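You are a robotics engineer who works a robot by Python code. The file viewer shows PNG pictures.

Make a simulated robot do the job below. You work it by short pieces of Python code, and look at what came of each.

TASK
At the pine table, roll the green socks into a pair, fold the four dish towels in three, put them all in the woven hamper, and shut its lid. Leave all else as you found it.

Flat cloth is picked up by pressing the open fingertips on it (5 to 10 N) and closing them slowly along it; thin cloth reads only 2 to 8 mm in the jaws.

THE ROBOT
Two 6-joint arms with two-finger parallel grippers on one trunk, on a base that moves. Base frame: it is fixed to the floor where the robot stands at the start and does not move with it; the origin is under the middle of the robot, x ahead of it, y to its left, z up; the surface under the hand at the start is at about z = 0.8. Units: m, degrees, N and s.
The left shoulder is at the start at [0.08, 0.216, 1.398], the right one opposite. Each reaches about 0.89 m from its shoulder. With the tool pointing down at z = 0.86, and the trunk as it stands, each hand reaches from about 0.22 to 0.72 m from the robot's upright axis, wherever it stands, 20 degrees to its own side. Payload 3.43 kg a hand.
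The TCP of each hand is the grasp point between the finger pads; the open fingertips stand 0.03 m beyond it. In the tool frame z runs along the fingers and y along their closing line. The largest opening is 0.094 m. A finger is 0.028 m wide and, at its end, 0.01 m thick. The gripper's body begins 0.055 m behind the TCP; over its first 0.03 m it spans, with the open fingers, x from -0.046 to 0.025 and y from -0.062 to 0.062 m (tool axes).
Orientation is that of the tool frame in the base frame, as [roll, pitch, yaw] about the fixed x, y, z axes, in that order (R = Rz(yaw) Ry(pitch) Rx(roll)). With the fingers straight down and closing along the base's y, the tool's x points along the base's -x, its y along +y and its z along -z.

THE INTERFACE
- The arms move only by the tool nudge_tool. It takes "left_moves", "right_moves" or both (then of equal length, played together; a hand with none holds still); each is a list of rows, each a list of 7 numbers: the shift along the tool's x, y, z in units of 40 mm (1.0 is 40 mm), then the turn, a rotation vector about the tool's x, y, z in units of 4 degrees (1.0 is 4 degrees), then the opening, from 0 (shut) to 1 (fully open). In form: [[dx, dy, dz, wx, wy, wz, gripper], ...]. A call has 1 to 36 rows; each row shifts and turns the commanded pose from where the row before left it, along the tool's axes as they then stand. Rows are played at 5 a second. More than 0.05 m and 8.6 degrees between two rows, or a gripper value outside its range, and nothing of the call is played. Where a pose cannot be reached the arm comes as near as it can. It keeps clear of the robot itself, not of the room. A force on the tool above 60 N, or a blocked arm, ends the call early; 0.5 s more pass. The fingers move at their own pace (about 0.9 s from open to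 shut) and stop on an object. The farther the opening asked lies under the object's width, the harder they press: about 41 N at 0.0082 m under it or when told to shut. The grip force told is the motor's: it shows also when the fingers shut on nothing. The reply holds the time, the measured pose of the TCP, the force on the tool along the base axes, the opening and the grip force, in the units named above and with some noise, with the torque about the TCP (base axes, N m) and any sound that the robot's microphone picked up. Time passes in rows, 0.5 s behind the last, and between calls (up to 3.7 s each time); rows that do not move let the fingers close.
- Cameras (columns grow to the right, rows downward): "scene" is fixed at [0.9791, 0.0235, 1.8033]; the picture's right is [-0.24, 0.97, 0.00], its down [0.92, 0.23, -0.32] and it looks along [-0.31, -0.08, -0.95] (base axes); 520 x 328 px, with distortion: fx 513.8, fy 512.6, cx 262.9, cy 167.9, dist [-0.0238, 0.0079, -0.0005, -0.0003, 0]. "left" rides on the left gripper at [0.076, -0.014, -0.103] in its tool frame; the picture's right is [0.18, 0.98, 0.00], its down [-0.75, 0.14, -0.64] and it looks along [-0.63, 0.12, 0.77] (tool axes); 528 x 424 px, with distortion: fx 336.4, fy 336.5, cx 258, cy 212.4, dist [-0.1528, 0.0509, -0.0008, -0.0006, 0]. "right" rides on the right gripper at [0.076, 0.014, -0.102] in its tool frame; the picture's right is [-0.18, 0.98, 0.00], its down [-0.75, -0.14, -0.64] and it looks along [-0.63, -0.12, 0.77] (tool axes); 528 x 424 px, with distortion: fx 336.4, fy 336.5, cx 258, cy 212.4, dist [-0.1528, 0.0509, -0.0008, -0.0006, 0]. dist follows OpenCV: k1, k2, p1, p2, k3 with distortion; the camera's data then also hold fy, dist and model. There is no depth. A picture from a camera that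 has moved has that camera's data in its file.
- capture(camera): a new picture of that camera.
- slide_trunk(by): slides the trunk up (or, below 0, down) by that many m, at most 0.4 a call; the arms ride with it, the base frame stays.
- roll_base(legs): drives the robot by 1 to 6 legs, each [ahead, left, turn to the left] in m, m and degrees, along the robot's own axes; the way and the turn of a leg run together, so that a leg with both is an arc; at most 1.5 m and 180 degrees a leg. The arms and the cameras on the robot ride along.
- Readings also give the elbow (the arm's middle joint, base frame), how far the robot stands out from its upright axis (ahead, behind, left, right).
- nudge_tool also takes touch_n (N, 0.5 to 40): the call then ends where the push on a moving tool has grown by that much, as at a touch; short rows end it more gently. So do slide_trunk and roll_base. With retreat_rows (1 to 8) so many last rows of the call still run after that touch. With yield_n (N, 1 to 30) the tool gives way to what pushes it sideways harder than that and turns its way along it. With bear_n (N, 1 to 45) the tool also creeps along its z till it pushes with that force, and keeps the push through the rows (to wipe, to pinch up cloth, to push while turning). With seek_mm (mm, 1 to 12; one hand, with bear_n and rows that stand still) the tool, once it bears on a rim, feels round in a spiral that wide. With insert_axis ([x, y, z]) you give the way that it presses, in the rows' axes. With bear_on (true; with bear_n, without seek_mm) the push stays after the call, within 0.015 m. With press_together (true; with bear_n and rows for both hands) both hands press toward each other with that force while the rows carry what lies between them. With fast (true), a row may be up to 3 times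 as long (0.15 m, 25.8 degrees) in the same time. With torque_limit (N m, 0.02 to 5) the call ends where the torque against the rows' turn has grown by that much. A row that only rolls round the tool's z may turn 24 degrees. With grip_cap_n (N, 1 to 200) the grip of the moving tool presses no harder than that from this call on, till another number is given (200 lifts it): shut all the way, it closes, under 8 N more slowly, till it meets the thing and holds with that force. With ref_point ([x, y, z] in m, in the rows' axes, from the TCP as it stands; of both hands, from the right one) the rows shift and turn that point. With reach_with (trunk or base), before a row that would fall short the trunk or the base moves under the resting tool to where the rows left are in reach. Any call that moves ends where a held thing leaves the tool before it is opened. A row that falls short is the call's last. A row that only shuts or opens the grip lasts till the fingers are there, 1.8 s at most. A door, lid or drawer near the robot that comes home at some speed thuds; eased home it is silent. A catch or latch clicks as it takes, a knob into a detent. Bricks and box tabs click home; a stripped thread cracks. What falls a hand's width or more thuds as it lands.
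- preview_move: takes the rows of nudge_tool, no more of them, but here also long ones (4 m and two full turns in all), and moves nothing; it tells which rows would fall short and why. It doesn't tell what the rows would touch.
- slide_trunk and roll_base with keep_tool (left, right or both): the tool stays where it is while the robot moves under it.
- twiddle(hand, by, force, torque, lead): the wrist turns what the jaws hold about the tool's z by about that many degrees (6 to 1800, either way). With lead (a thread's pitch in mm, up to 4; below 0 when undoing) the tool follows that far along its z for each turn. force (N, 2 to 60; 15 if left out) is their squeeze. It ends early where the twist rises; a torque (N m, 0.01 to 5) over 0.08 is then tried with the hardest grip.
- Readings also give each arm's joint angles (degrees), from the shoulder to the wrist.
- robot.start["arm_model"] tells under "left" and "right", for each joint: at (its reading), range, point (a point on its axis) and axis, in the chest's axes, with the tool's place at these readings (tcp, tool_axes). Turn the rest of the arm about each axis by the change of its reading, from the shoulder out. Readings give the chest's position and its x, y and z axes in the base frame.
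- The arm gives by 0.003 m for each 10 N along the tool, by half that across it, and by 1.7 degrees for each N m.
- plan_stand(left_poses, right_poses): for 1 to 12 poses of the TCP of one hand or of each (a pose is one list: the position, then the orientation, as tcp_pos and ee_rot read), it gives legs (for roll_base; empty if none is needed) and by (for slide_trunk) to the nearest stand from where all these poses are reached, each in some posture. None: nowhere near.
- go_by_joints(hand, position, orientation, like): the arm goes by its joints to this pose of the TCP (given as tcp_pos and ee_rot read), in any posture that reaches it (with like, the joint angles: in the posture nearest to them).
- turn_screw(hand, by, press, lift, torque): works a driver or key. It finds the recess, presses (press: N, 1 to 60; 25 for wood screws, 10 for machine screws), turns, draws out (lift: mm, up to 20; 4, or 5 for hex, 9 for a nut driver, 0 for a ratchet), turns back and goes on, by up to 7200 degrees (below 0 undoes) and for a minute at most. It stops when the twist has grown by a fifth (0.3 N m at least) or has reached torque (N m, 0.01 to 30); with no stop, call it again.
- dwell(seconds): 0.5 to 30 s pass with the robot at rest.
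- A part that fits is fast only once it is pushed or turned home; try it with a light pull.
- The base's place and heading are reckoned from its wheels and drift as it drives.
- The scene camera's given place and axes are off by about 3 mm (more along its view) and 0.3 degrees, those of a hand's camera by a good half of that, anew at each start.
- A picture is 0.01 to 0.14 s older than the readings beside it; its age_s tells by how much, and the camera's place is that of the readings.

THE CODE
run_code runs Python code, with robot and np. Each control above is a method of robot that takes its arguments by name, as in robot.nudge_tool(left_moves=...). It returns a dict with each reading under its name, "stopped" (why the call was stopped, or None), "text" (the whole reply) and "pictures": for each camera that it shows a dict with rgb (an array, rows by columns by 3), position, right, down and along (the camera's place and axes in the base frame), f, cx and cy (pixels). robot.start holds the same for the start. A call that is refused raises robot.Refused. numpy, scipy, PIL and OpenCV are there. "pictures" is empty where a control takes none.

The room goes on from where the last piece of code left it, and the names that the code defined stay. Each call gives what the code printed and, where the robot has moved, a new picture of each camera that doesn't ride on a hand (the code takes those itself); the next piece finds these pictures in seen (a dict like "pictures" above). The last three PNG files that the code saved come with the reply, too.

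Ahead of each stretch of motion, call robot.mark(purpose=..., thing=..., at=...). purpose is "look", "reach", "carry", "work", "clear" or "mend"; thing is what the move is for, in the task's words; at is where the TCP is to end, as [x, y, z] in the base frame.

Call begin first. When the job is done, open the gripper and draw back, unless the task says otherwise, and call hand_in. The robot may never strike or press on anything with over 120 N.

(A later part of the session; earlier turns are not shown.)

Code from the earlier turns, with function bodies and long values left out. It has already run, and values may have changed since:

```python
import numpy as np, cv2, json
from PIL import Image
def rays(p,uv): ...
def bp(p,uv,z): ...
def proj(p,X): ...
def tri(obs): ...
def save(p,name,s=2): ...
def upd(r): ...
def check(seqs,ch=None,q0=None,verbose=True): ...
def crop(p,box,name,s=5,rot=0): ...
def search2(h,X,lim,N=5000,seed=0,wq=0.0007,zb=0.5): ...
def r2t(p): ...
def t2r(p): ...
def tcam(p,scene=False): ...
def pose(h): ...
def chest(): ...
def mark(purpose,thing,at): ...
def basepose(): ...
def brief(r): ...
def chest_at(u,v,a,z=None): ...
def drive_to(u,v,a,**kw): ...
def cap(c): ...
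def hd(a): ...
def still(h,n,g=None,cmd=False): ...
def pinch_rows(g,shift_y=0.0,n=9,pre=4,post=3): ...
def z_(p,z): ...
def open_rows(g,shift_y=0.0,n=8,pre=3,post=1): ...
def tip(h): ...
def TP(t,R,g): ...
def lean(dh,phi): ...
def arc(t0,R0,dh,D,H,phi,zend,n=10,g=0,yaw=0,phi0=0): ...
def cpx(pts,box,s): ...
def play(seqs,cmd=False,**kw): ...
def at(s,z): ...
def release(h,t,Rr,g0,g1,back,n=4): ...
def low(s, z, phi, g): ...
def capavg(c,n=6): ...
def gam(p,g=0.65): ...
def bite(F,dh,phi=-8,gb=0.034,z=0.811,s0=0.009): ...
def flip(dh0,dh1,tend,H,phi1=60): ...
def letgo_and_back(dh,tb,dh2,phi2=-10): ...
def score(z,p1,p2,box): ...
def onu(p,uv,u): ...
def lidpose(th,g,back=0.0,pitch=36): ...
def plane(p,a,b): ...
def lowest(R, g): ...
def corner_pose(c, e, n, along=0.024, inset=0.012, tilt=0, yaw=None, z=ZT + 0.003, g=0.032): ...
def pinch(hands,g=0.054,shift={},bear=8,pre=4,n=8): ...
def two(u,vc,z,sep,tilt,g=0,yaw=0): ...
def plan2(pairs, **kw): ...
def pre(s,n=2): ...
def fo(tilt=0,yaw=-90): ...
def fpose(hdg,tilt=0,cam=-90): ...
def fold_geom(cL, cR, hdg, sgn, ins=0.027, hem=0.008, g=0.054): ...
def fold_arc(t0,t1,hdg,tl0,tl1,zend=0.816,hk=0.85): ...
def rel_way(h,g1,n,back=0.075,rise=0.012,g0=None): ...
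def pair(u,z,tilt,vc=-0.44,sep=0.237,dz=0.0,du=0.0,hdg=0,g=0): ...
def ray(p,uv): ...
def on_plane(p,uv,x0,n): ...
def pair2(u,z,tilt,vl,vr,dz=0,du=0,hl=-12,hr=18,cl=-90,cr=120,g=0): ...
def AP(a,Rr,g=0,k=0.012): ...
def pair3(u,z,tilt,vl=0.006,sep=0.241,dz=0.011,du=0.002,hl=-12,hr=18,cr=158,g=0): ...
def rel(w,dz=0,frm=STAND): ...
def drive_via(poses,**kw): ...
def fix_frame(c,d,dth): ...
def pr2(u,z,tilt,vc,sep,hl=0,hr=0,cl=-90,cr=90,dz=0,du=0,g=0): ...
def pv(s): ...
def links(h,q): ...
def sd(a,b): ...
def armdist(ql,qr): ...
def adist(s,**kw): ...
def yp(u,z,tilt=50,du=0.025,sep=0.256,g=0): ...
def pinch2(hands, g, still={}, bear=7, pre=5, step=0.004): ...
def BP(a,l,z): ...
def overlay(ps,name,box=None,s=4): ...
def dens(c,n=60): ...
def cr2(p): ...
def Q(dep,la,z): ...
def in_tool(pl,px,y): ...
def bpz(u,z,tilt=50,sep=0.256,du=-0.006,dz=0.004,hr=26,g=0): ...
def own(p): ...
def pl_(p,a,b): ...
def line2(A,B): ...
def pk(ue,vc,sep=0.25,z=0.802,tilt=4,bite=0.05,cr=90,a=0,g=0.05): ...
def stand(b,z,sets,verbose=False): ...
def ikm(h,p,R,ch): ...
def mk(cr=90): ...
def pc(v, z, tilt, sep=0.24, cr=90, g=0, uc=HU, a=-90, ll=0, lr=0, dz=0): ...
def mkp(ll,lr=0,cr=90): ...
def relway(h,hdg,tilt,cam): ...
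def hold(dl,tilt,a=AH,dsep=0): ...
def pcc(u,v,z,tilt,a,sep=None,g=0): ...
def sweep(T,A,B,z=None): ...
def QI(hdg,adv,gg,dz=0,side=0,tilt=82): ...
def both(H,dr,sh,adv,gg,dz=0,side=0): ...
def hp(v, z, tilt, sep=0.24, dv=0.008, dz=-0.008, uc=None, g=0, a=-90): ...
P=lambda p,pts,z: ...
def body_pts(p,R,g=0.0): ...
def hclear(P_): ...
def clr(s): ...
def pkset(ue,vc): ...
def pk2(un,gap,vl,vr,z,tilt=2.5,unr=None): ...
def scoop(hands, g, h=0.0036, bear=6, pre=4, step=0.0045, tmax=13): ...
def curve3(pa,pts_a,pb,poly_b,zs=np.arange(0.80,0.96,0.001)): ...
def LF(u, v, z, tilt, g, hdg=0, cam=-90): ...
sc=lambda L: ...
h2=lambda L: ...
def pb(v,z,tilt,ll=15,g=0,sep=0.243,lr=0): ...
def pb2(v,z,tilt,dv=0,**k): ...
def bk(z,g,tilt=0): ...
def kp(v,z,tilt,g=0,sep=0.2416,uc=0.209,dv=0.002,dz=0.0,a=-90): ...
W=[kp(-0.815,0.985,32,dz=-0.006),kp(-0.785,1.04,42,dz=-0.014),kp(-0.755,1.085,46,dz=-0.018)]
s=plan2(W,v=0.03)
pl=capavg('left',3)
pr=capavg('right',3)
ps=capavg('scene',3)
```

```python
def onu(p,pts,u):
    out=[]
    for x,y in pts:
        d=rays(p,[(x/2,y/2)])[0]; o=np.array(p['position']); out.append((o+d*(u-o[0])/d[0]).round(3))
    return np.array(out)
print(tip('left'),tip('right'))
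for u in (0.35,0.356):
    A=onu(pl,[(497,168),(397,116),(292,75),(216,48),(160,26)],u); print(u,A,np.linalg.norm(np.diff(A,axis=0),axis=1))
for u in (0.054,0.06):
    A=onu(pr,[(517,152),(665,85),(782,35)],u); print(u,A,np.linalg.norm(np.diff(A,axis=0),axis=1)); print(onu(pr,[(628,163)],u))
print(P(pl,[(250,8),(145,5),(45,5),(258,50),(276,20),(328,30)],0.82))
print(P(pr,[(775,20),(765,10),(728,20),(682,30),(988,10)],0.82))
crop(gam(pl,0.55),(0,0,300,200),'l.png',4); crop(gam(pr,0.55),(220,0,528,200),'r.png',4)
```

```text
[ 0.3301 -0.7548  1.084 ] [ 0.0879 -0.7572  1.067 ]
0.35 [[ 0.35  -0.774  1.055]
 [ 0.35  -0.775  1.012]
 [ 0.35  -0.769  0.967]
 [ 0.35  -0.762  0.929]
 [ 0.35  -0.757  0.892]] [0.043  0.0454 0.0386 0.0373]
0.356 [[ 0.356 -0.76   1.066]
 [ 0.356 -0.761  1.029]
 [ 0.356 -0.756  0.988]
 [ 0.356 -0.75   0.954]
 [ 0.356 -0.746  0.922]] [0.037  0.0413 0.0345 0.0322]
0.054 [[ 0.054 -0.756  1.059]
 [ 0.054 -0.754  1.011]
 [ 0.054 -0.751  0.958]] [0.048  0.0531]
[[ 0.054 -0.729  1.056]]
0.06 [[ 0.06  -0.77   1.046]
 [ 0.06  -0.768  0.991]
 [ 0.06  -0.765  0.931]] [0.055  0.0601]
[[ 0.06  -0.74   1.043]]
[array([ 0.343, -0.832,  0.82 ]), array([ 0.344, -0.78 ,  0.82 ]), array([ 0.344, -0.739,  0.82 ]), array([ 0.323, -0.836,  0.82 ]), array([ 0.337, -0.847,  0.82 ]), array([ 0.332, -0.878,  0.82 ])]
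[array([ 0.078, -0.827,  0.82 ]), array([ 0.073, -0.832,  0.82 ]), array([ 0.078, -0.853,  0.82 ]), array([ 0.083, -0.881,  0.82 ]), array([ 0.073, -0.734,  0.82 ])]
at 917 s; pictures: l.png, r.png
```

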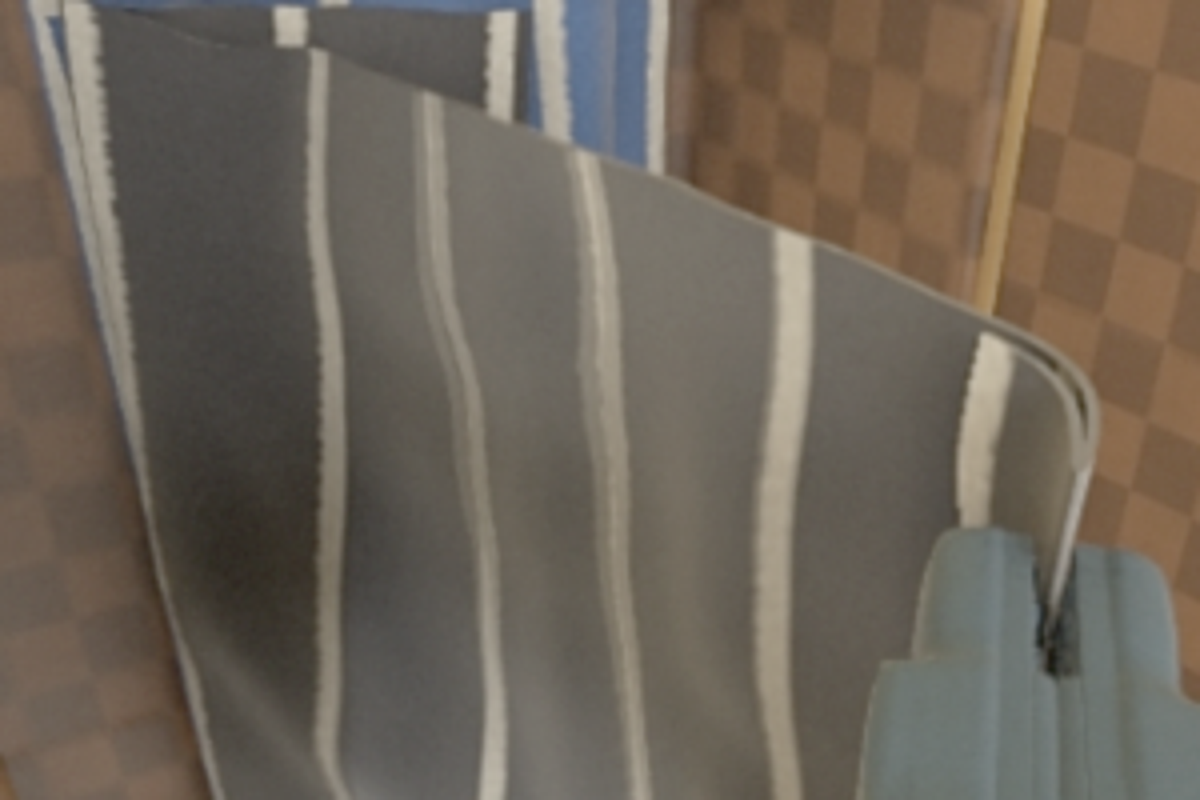

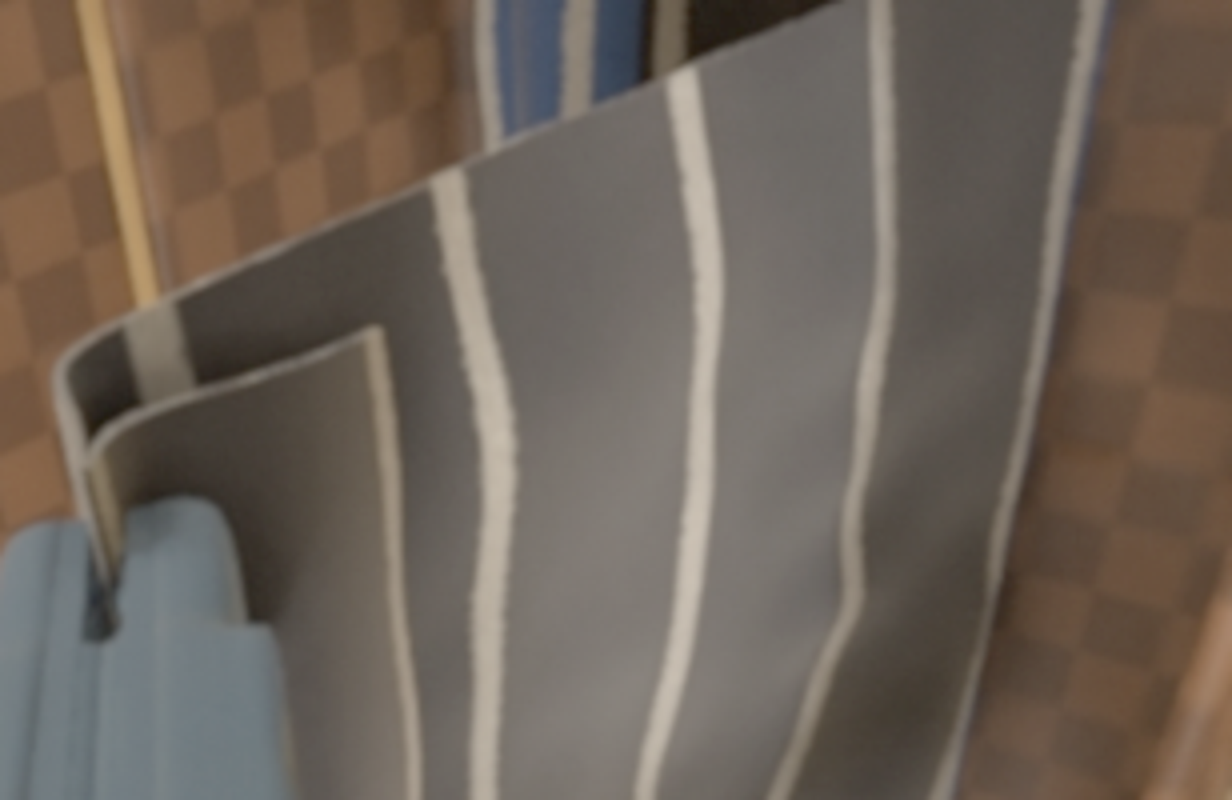

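```python
for a in [(665,85),(782,35)]:
    for b in [(15,92),(32.5,102.5),(49.3,113)]:
        X,e=tri([(pr,(a[0]/2,a[1]/2)),(ps,b)]); print(a,b,X.round(3),np.round(e,4))
print(bp(ps,(69.3,123),0.824), bp(ps,(40,265),0.824))
for a in [(216,48),(160,26)]:
    X,e=tri([(pl,(a[0]/2,a[1]/2)),(ps,(12,262))]); print(a,X.round(3),np.round(e,4))
# rectify both hand pictures on the plane of the hanging cloth
def vortho(p,v0,slope,u0=0.02,u1=0.40,z0=0.80,z1=1.12,res=0.0006):
    us=np.arange(u0,u1,res); zs=np.arange(z1,z0,-res); Z,U=np.meshgrid(zs,us,indexing='ij')
    uv=proj(p,np.c_[U.ravel(),(v0+slope*(Z-1.0)).ravel(),Z.ravel()]).astype(np.float32)
    im=cv2.remap(p['rgb'],uv[:,0].reshape(U.shape),uv[:,1].reshape(U.shape),cv2.INTER_CUBIC)
    for z in np.arange(0.8,z1,0.05):
        i=int((z1-z)/res); cv2.line(im,(0,i),(25,i),(0,255,255),1); cv2.putText(im,f'{z:.2f}',(26,i+4),cv2.FONT_HERSHEY_SIMPLEX,0.4,(0,255,255),1)
    return im
ims=[vortho(gam(p,0.55),-0.77,-0.15) for p in (pl,pr)]
Image.fromarray(np.hstack(ims)).save('a.png')
crop(gam(ps,0.55),(0,70,110,200),'s.png',8)
```

```text
(665, 85) (15, 92) [ 0.06  -0.768  0.991] [0.0001 0.0001]
(665, 85) (32.5, 102.5) [ 0.065 -0.757  0.979] [0.0167 0.0167]
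(665, 85) (49.3, 113) [ 0.07  -0.744  0.97 ] [0.0332 0.0332]
(782, 35) (15, 92) [ 0.054 -0.761  0.972] [0.0154 0.0154]
(782, 35) (32.5, 102.5) [ 0.057 -0.758  0.944] [0.0005 0.0005]
(782, 35) (49.3, 113) [ 0.061 -0.752  0.92 ] [0.0168 0.0168]
[[ 0.044  -0.7339  0.824 ]] [[ 0.3385 -0.7289  0.824 ]]
(216, 48) [ 0.34  -0.775  0.869] [0.0131 0.0131]
(160, 26) [ 0.338 -0.781  0.83 ] [0.0009 0.0009]
at 917 s; pictures: a.png, s.png
```

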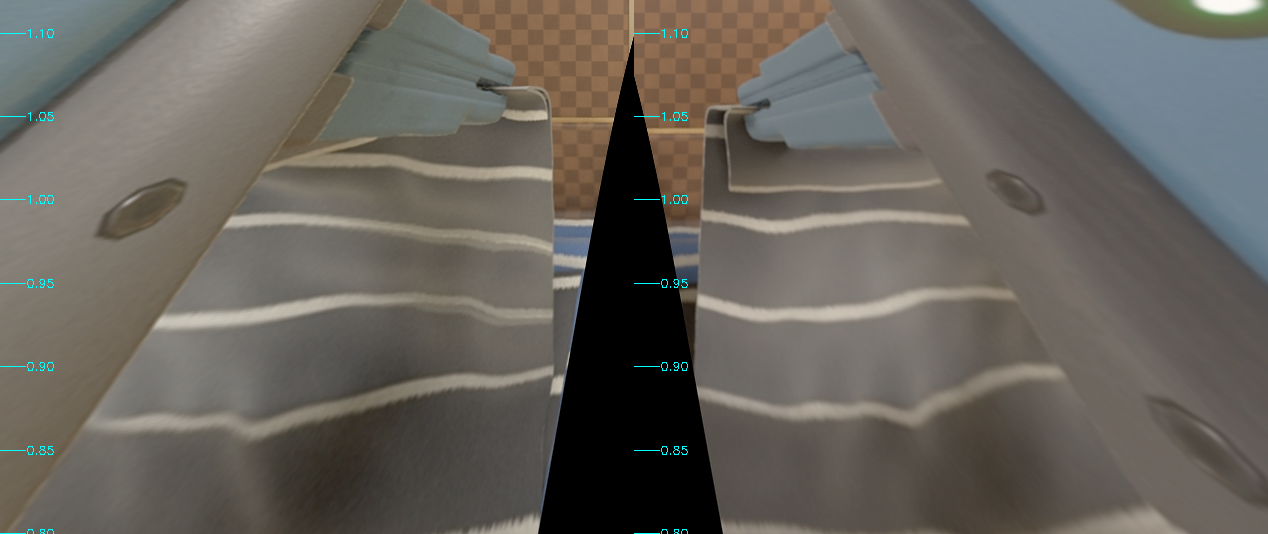

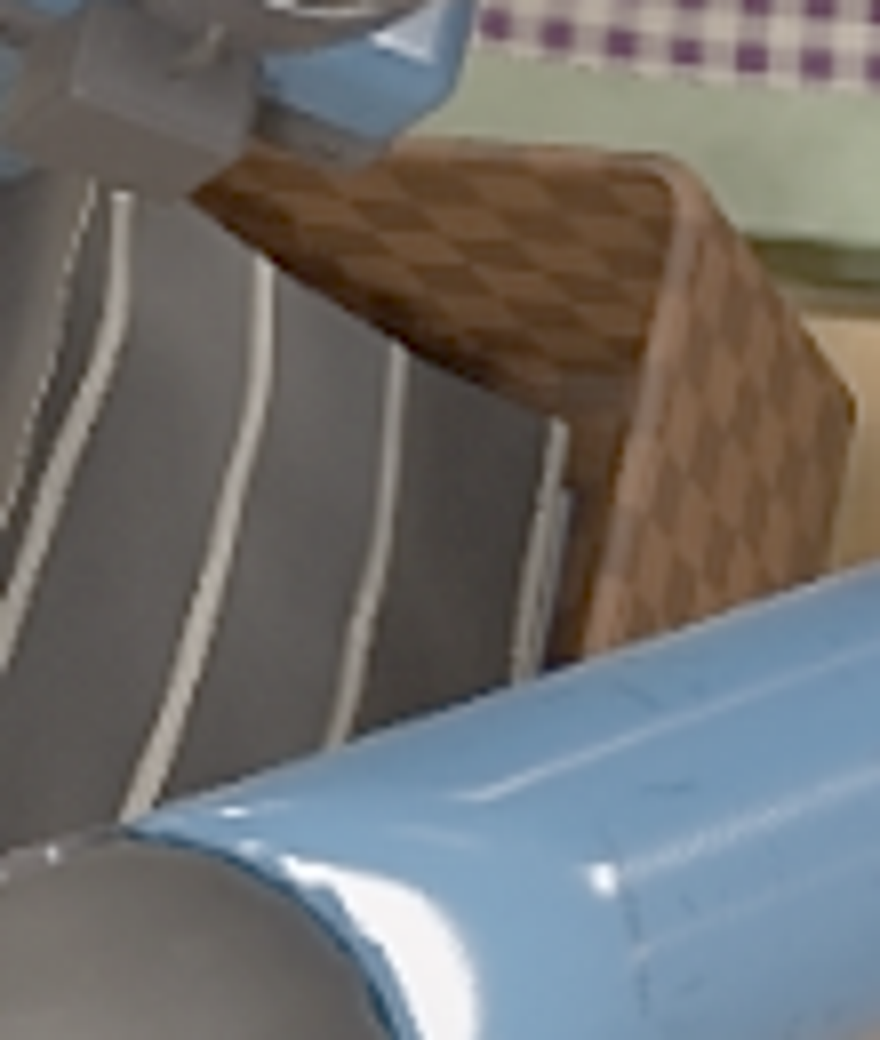

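```python
def kq(v,z,tilt,dz=-0.064,dv=0.002,sep=0.237,uc=0.207,g=0,tr=None):
    tr=tilt if tr is None else tr
    return TP([uc+sep/2,v,z],fpose(-90,tilt,-90),g),TP([uc-sep/2,v-dv,z+dz],fpose(-90,tr,90),g)
W=[kq(-0.765,1.135,48,dz=-0.058),kq(-0.81,1.205,52),kq(-0.85,1.255,50),kq(-0.872,1.268,48)]
s=plan2(W,v=0.028); check(s); print(clr(s),min(adist(s)))
mark('mend','black dish towel',W[-1][0][0])
r=play(s)
r=upd(robot.dwell(seconds=0.8))
pl=capavg('left',3); pr=capavg('right',3); ps=capavg('scene',3)
save(gam(pl,0.55),'l.png',2); save(gam(pr,0.55),'r.png',2); crop(gam(ps),(0,60,130,310),'s.png',4)
```

```text
left 10 rows; worst err 0.0000 at 6 qmin [   6.   26.    0.   89.   28. -100. -125.] qmax [  15.   52.    0.  106.   34.  -94. -113.] end [   6.   52.    0.   89.   28. -100. -113.]
right 10 rows; worst err 0.0000 at 1 qmin [ -48.   25.    0.   99.  -53. -110.  -51.] qmax [ -35.   41.    0.  102.  -47. -107.  -32.] end [ -35.   41.    0.   99.  -47. -110.  -51.]
{'left': 0.137, 'right': 0.089} 0.176
t 919.4 stopped: None
  left [ 0.3258 -0.8505  1.2879] z [ 0.   -0.74 -0.67] y [ 0.01 -0.67  0.74] F [-1.  -1.5 -2.1] gap 0.0029 gf 5.4 q [6, 53, 0, 89, 28, -100, -113]
  right [ 0.0892 -0.8513  1.2243] z [ 0.   -0.75 -0.67] y [-0.    0.67 -0.75] F [ 1.1 -0.5 -2. ] gap 0.0023 gf 41.0 q [-35, 41, 0, 100, -47, -110, -51]
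  base [ -0.239  -0.332 -57.   ] chest z 1.3908
  | stops so far: 1
at 921 s; pictures: scene, l.png, r.png, s.png
```

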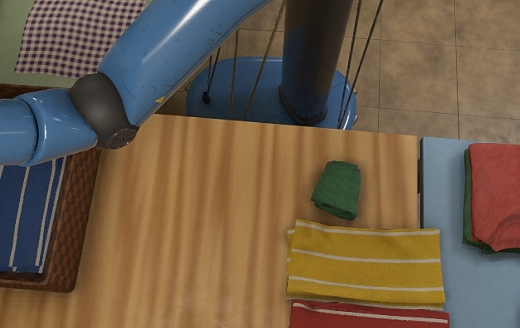

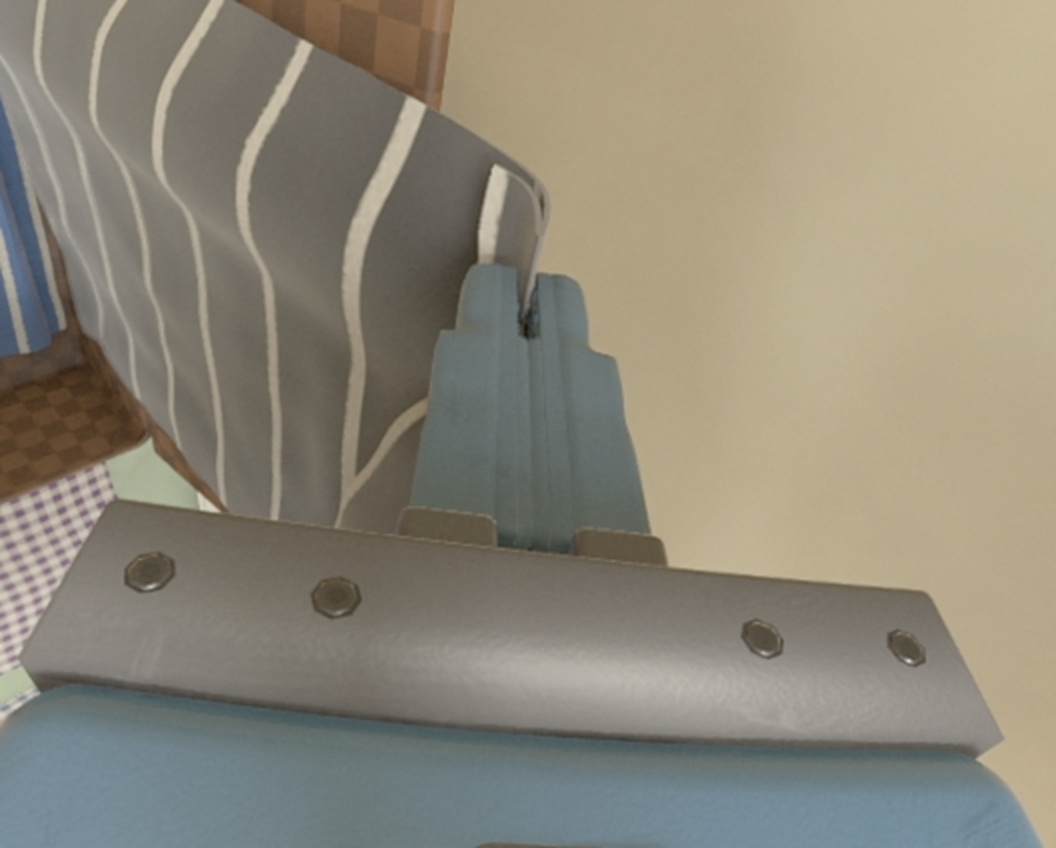

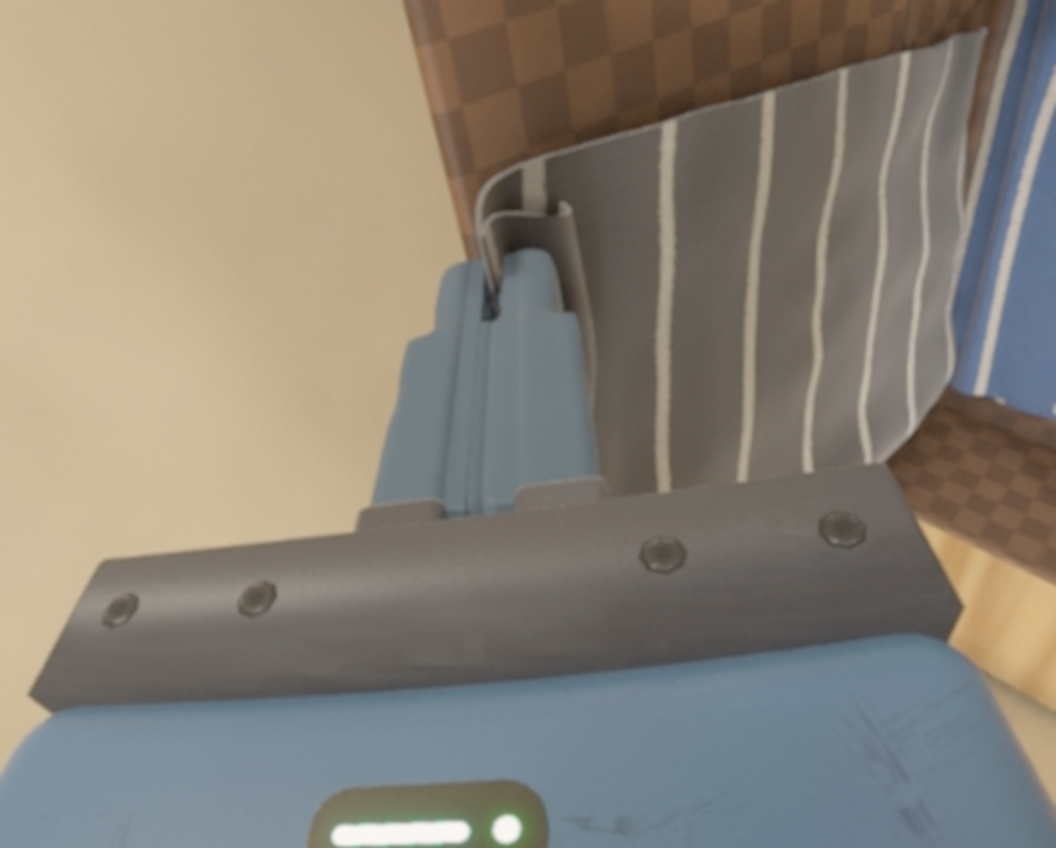

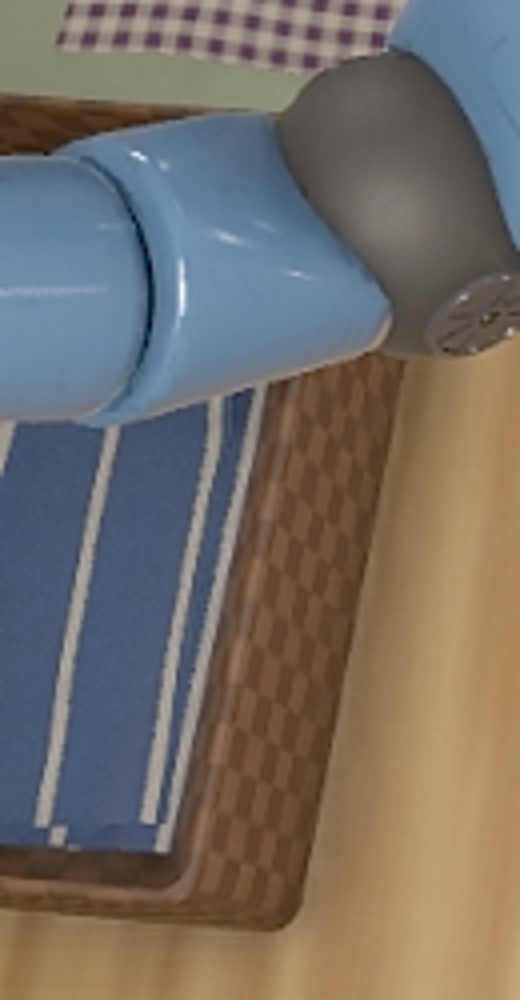

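```python
def onv(p,pts,v):
    out=[]
    for x,y in pts:
        d=rays(p,[(x/2,y/2)])[0]; o=np.array(p['position']); out.append((o+d*(v-o[1])/d[1]).round(3))
    return np.array(out)
for a,b in [((986,28),(101,338)),((948,42),(135,392)),((905,55),(176,440)),((843,70),(224,505))]:
    X,e=tri([(pr,(a[0]/2,a[1]/2)),(pl,(b[0]/2,b[1]/2))]); print(X.round(3),np.round(e,4))
for v in (-0.875,-0.885,-0.895):
    print(v); print(onv(pr,[(950,378),(913,428),(870,462),(965,220)],v)); print(onv(pl,[(416,100),(305,42),(215,2)],v))
crop(gam(pl,0.55),(0,0,150,260),'l.png',4); crop(gam(pr,0.55),(400,0,528,250),'r.png',4)
```

```text
[ 0.095 -0.886  0.888] [0.0059 0.0059]
[ 0.088 -0.882  0.952] [0.0065 0.0065]
[ 0.082 -0.882  1.004] [0.0092 0.0092]
[ 0.073 -0.88   1.064] [0.011 0.011]
-0.875
[[ 0.356 -0.875  0.809]
 [ 0.361 -0.875  0.875]
 [ 0.335 -0.875  0.952]
 [ 0.201 -0.875  0.871]]
[[ 0.359 -0.875  1.225]
 [ 0.362 -0.875  1.18 ]
 [ 0.362 -0.875  1.13 ]]
-0.885
[[ 0.388 -0.885  0.766]
 [ 0.393 -0.885  0.838]
 [ 0.365 -0.885  0.921]
 [ 0.219 -0.885  0.833]]
[[ 0.356 -0.885  1.214]
 [ 0.358 -0.885  1.164]
 [ 0.359 -0.885  1.111]]
-0.895
[[ 0.419 -0.895  0.723]
 [ 0.425 -0.895  0.801]
 [ 0.394 -0.895  0.891]
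 [ 0.236 -0.895  0.795]]
[[ 0.352 -0.895  1.203]
 [ 0.354 -0.895  1.149]
 [ 0.355 -0.895  1.091]]
at 921 s; pictures: l.png, r.png
```

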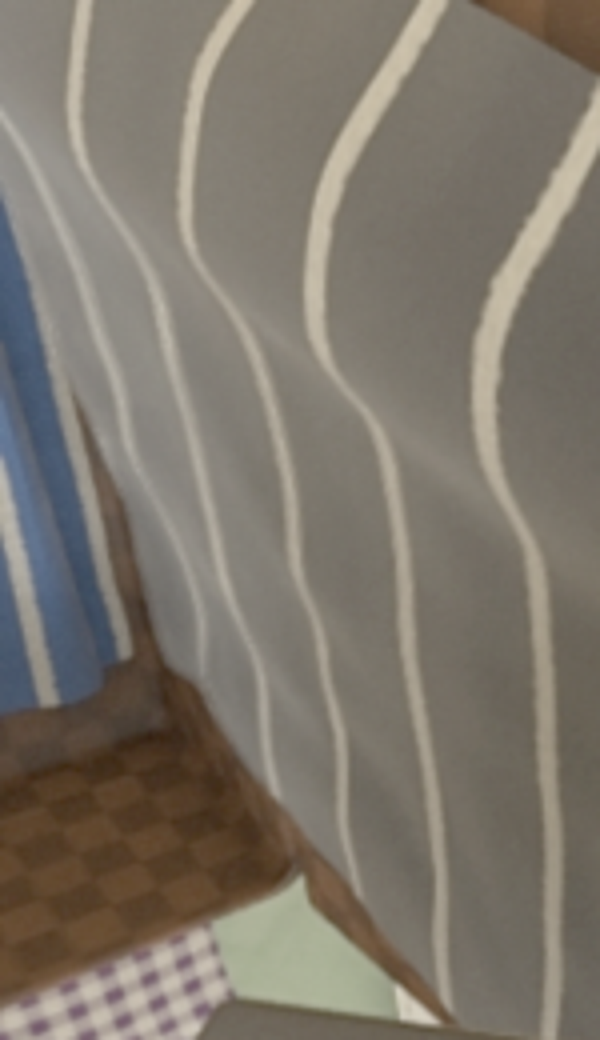

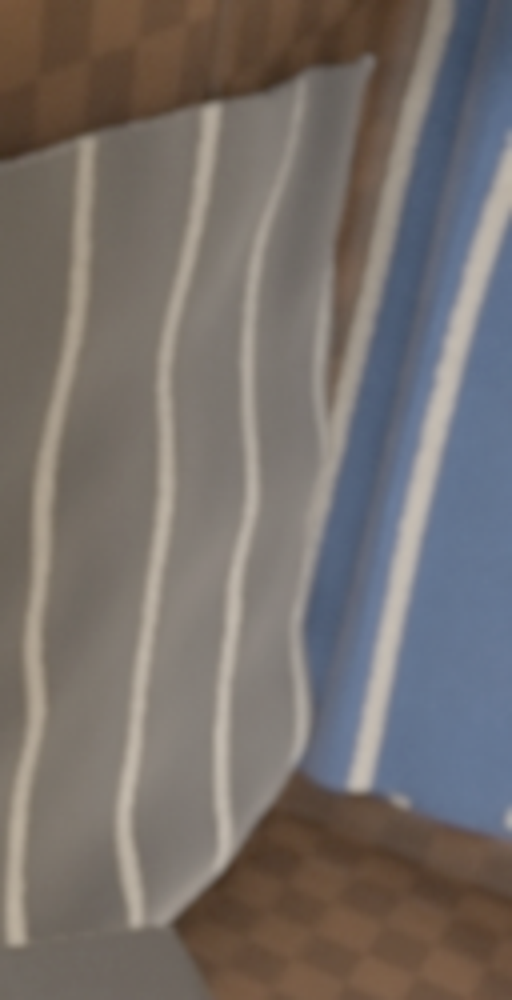

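```python
def chain(p,pts,X0,L=0.0545):
    o=np.array(p['position']); out=[X0]
    for x,y in pts:
        d=rays(p,[(x/2,y/2)])[0]; d=d/np.linalg.norm(d); w=o-out[-1]; b=d@w; c=w@w-L*L
        t=-b+np.sqrt(max(0,b*b-c)); out.append(o+t*d)
    return np.array(out).round(3)
print(tip('left'),tip('right'))
for u in (0.057,0.06,0.063):
    print(chain(pr,[(668,120),(768,92),(843,70),(905,55),(948,42),(986,28)],onu(pr,[(535,160)],u)[0]))
for u in (0.354,0.358):
    print(chain(pl,[(305,42),(215,2)],onu(pl,[(416,100)],u)[0]))
ims=[vortho(gam(p,0.55),-0.88,0,z0=0.78,z1=1.30,res=0.0007) for p in (pl,pr)]
Image.fromarray(np.hstack(ims)).save('a.png')
```

```text
[ 0.3257 -0.8726  1.2679] [ 0.0894 -0.8737  1.2038]
[[ 0.057 -0.869  1.195]
 [ 0.066 -0.877  1.142]
 [ 0.074 -0.881  1.088]
 [ 0.08  -0.882  1.034]
 [ 0.087 -0.882  0.98 ]
 [ 0.094 -0.884  0.926]
 [ 0.099 -0.885  0.872]]
[[ 0.06  -0.876  1.189]
 [ 0.069 -0.882  1.136]
 [ 0.076 -0.884  1.082]
 [ 0.082 -0.885  1.027]
 [ 0.089 -0.884  0.973]
 [ 0.095 -0.886  0.919]
 [ 0.1   -0.887  0.865]]
[[ 0.063 -0.883  1.183]
 [ 0.071 -0.887  1.129]
 [ 0.078 -0.888  1.075]
 [ 0.084 -0.888  1.021]
 [ 0.09  -0.887  0.967]
 [ 0.097 -0.888  0.913]
 [ 0.101 -0.888  0.859]]
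[[ 0.354 -0.889  1.21 ]
 [ 0.356 -0.891  1.156]
 [ 0.357 -0.89   1.101]]
[[ 0.358 -0.879  1.221]
 [ 0.359 -0.884  1.167]
 [ 0.359 -0.884  1.112]]
at 921 s; pictures: a.png
```

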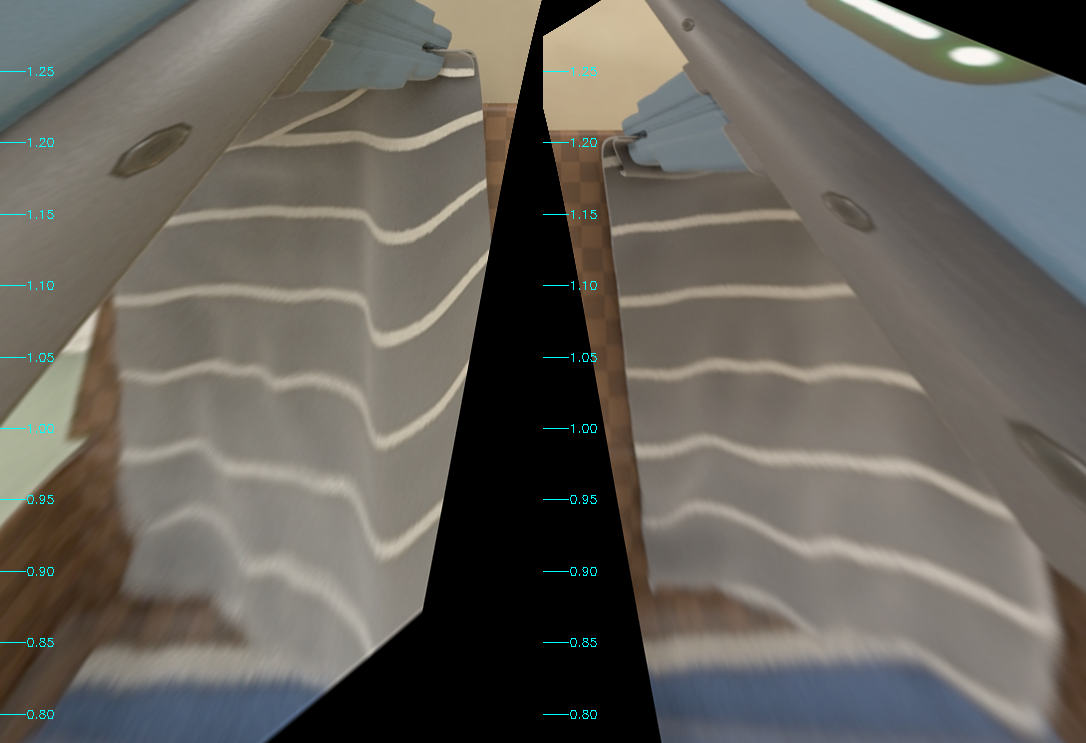

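```python
W=[kq(-0.870,1.214,47,dz=-0.036,sep=0.239,uc=0.205)]
s=plan2(W,v=0.018); check(s); print(clr(s),min(adist(s)))
mark('mend','black dish towel',W[-1][0][0])
r=play(s)
pl=capavg('left',3); pr=capavg('right',3)
save(gam(pl,0.55),'l.png',2); save(gam(pr,0.55),'r.png',2)
ims=[vortho(gam(p,0.55),-0.88,0,z0=0.78,z1=1.30,res=0.0007) for p in (pl,pr)]
Image.fromarray(np.hstack(ims)).save('a.png')
```

```text
left 5 rows; worst err 0.0000 at 2 qmin [   6.   47.    0.   89.   27.  -99. -116.] qmax [   6.   52.    0.   90.   28.  -96. -113.] end [   6.   47.    0.   90.   27.  -96. -116.]
right 5 rows; worst err 0.0000 at 4 qmin [ -35.   38.    0.  100.  -47. -109.  -51.] qmax [ -35.   40.    0.  100.  -46. -109.  -49.] end [ -35.   38.    0.  100.  -46. -109.  -49.]
{'left': 0.279, 'right': 0.066} 0.194
t 922.6 stopped: None
  left [ 0.3257 -0.8478  1.2344] z [-0.   -0.73 -0.68] y [-0.   -0.68  0.73] F [-2.4 -0.6  0.2] gap 0.0029 gf 5.5 q [6, 47, 0, 90, 28, -96, -116]
  right [ 0.0853 -0.8503  1.1982] z [-0.   -0.73 -0.69] y [ 0.    0.69 -0.73] F [ 0.5  0.6 -0.9] gap 0.0023 gf 40.8 q [-35, 38, 0, 99, -46, -109, -49]
  base [ -0.239  -0.332 -57.   ] chest z 1.3908
  | stops so far: 1
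at 924 s; pictures: scene, l.png, r.png, a.png
```

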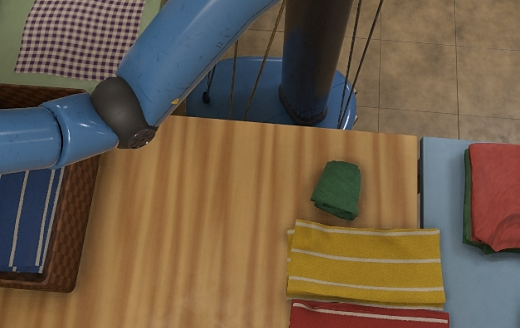

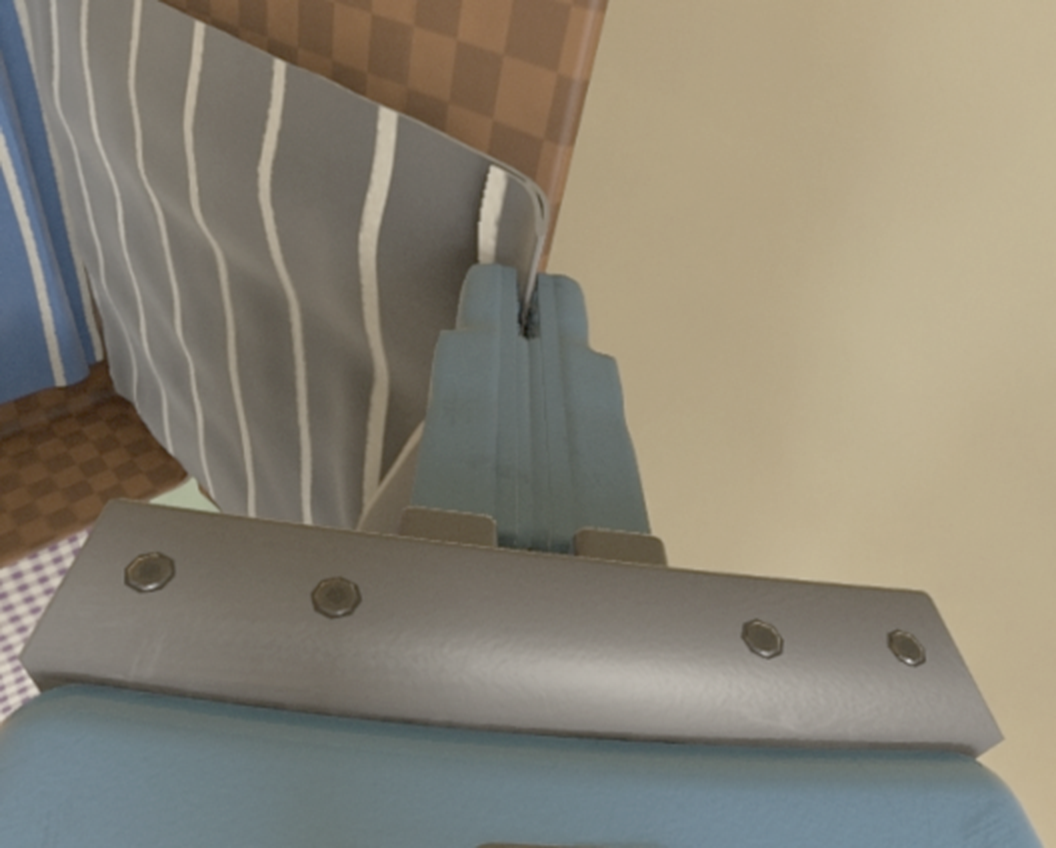

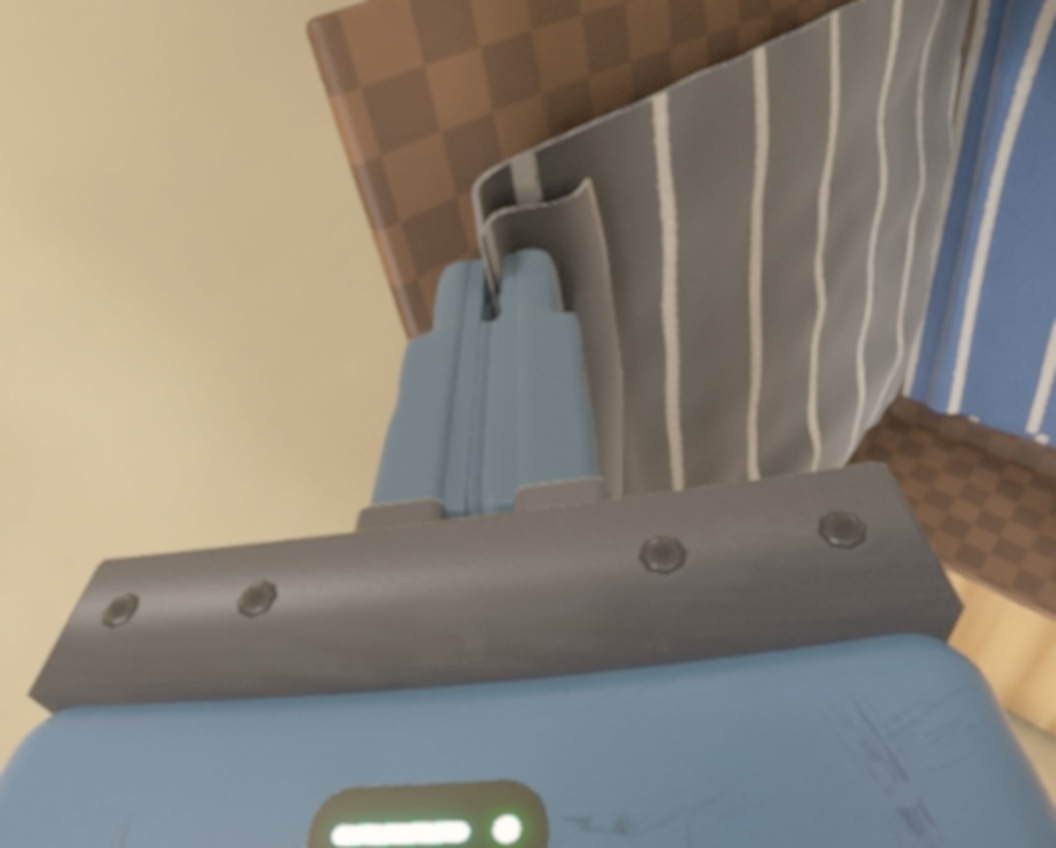

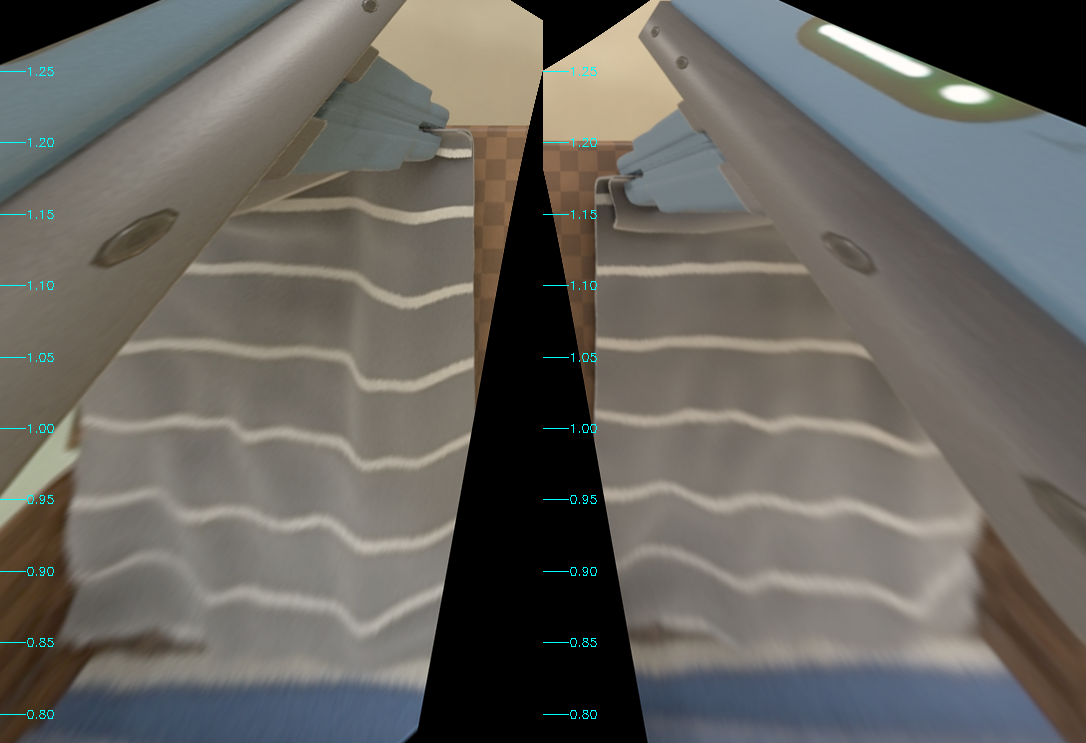

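```python
def kq2(v,z,tilt,dz=-0.036,dv=0.002,sep=0.239,uc=0.206,g=0,tr=None): return kq(v,z,tilt,dz=dz,dv=dv,sep=sep,uc=uc,g=g,tr=tr)
W=[kq2(-0.864,1.196,47),kq2(-0.80,1.132,46),kq2(-0.746,1.076,44)]
s=plan2(W,v=0.02); check(s); print(clr(s),min(adist(s)))
mark('work','black dish towel',W[-1][0][0])
r=play(s)
pl=capavg('left',3); pr=capavg('right',3); ps=capavg('scene',3)
save(gam(pl,0.55),'l.png',2); save(gam(pr,0.55),'r.png',2); crop(gam(ps),(0,60,130,310),'s.png',4)
```

```text
left 11 rows; worst err 0.0000 at 2 qmin [   6.   24.    0.   90.   28.  -95. -126.] qmax [  15.   46.    0.  105.   31.  -95. -116.] end [  15.   24.    0.  105.   31.  -95. -126.]
right 11 rows; worst err 0.0000 at 10 qmin [ -48.   23.    0.   99.  -47. -108.  -48.] qmax [ -35.   38.    0.  101.  -46. -107.  -29.] end [ -48.   23.    0.   99.  -46. -107.  -29.]
{'left': 0.08, 'right': 0.051} 0.173
t 927.0 stopped: None
  left [ 0.3256 -0.7247  1.0974] z [ 0.   -0.7  -0.72] y [-0.   -0.72  0.7 ] F [-0.3 -2.9 -0.2] gap 0.0029 gf 4.9 q [15, 24, 0, 105, 31, -95, -126]
  right [ 0.0865 -0.7272  1.062 ] z [ 0.   -0.7  -0.71] y [-0.    0.71 -0.7 ] F [-0.5 -1.5 -1.3] gap 0.0023 gf 40.8 q [-49, 23, 0, 99, -46, -107, -29]
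  base [ -0.239  -0.332 -57.   ] chest z 1.3908
  | stops so far: 1
at 928 s; pictures: scene, l.png, r.png, s.png
```

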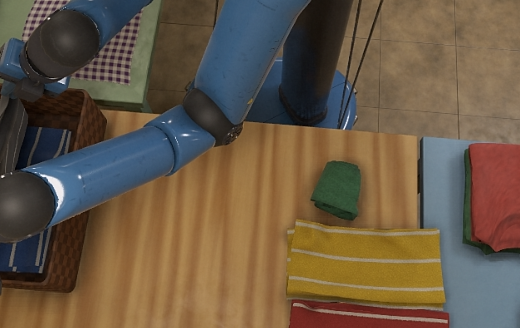

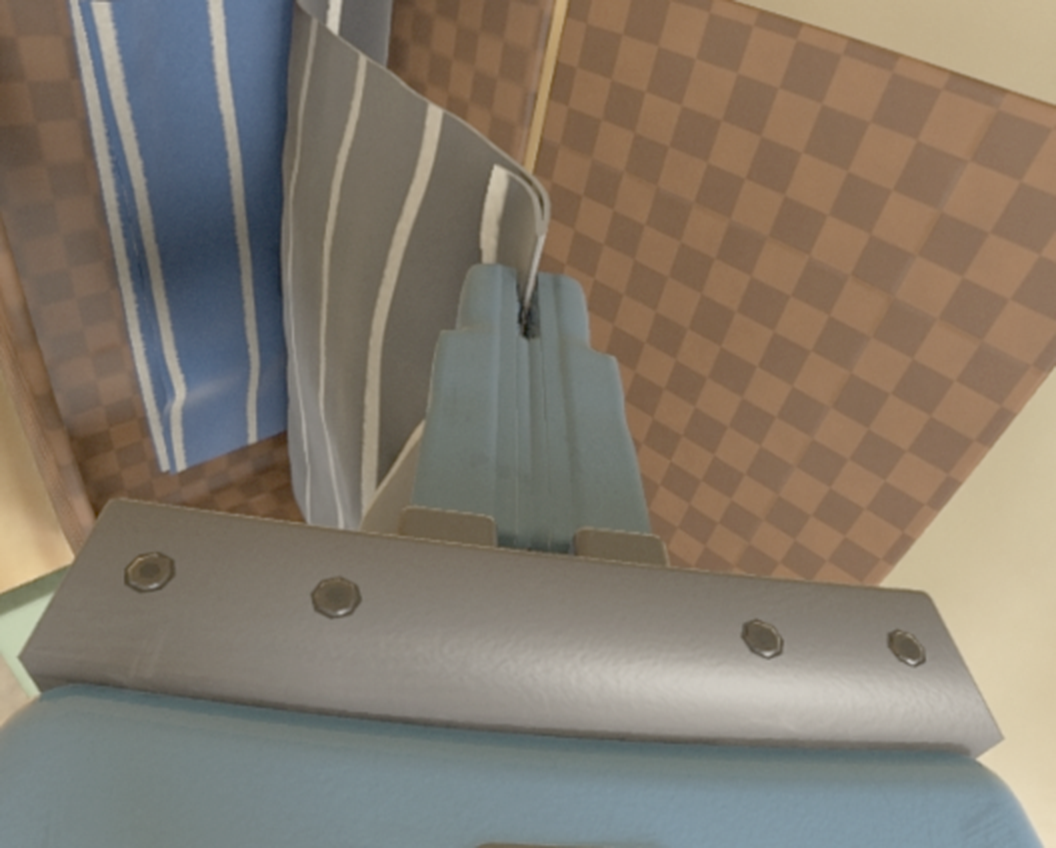

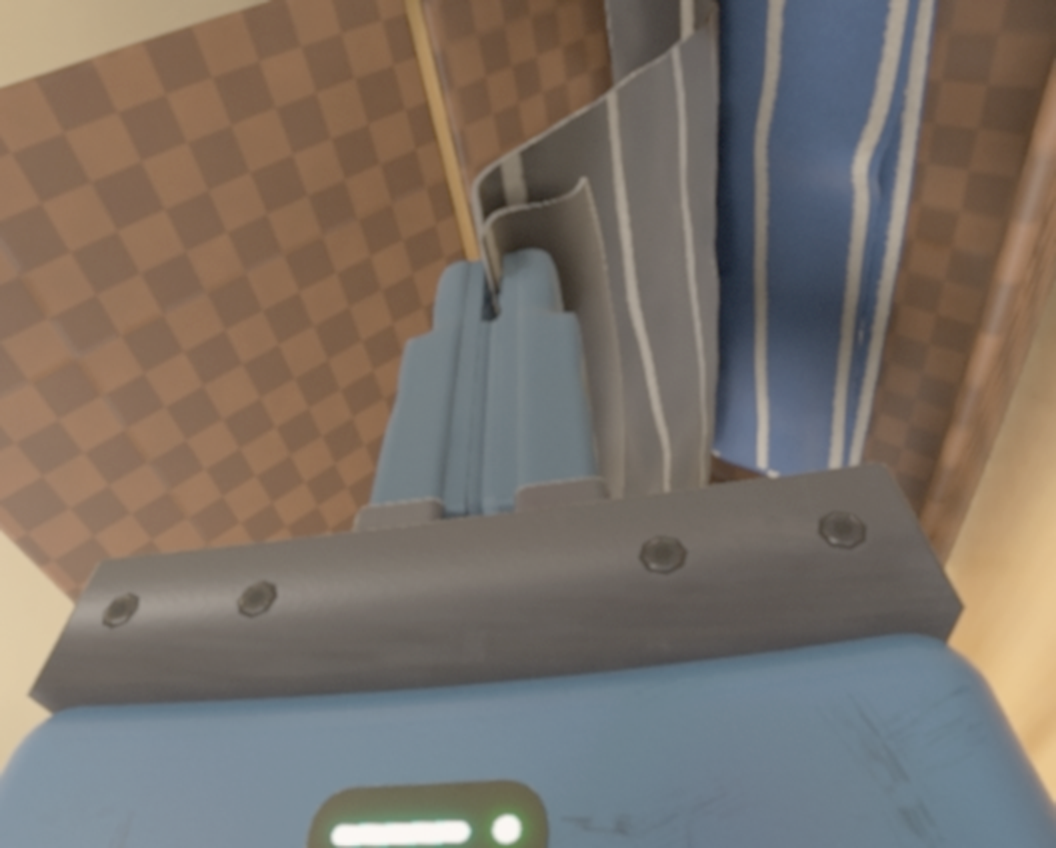

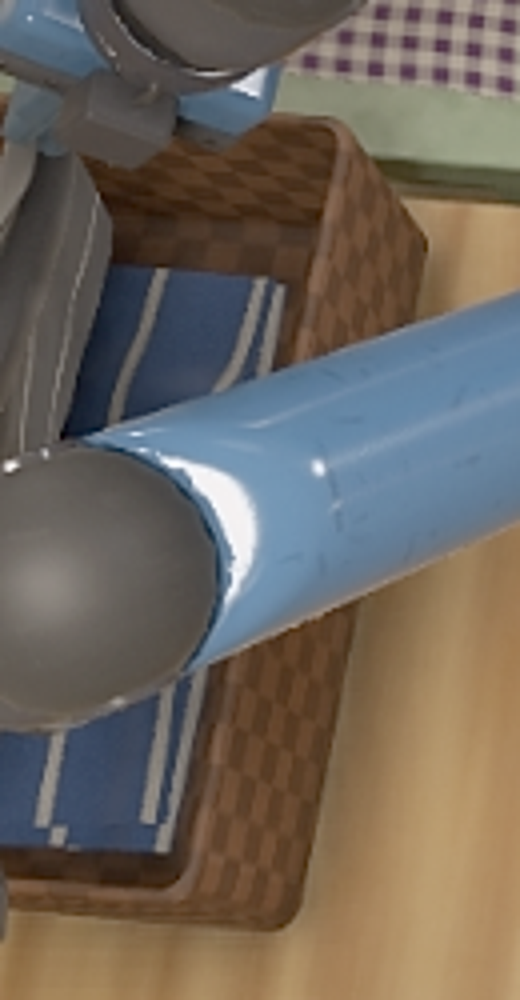

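```python
pl=capavg('left',4); pr=capavg('right',4); ps=capavg('scene',4)
crop(gam(pl,0.55),(20,0,300,280),'l.png',4); crop(gam(pr,0.55),(220,0,500,280),'r.png',4); crop(gam(ps,0.55),(0,70,110,200),'s.png',8)
print(P(pl,[(388,20),(335,10),(285,200),(292,10),(218,10),(105,10),(75,10)],0.82))
print(P(pr,[(608,20),(687,10),(718,100),(775,10),(898,10),(925,10)],0.82))
print(chain(pl,[(362,55),(313,20),(297,2)],onu(pl,[(433,105)],0.356)[0]))
print(chain(pr,[(613,92),(676,45),(712,25)],onu(pr,[(512,152)],0.058)[0]))
```

```text
[array([ 0.336, -0.89 ,  0.82 ]), array([ 0.341, -0.856,  0.82 ]), array([ 0.238, -0.827,  0.82 ]), array([ 0.34 , -0.831,  0.82 ]), array([ 0.34 , -0.792,  0.82 ]), array([ 0.34 , -0.741,  0.82 ]), array([ 0.339, -0.729,  0.82 ])]
[array([ 0.07 , -0.891,  0.82 ]), array([ 0.066, -0.843,  0.82 ]), array([ 0.108, -0.828,  0.82 ]), array([ 0.067, -0.798,  0.82 ]), array([ 0.066, -0.746,  0.82 ]), array([ 0.066, -0.735,  0.82 ])]
[[ 0.356 -0.756  1.026]
 [ 0.355 -0.77   0.973]
 [ 0.355 -0.784  0.921]
 [ 0.353 -0.805  0.871]]
[[ 0.058 -0.761  1.022]
 [ 0.06  -0.773  0.969]
 [ 0.06  -0.786  0.916]
 [ 0.064 -0.803  0.864]]
at 928 s; pictures: l.png, r.png, s.png
```

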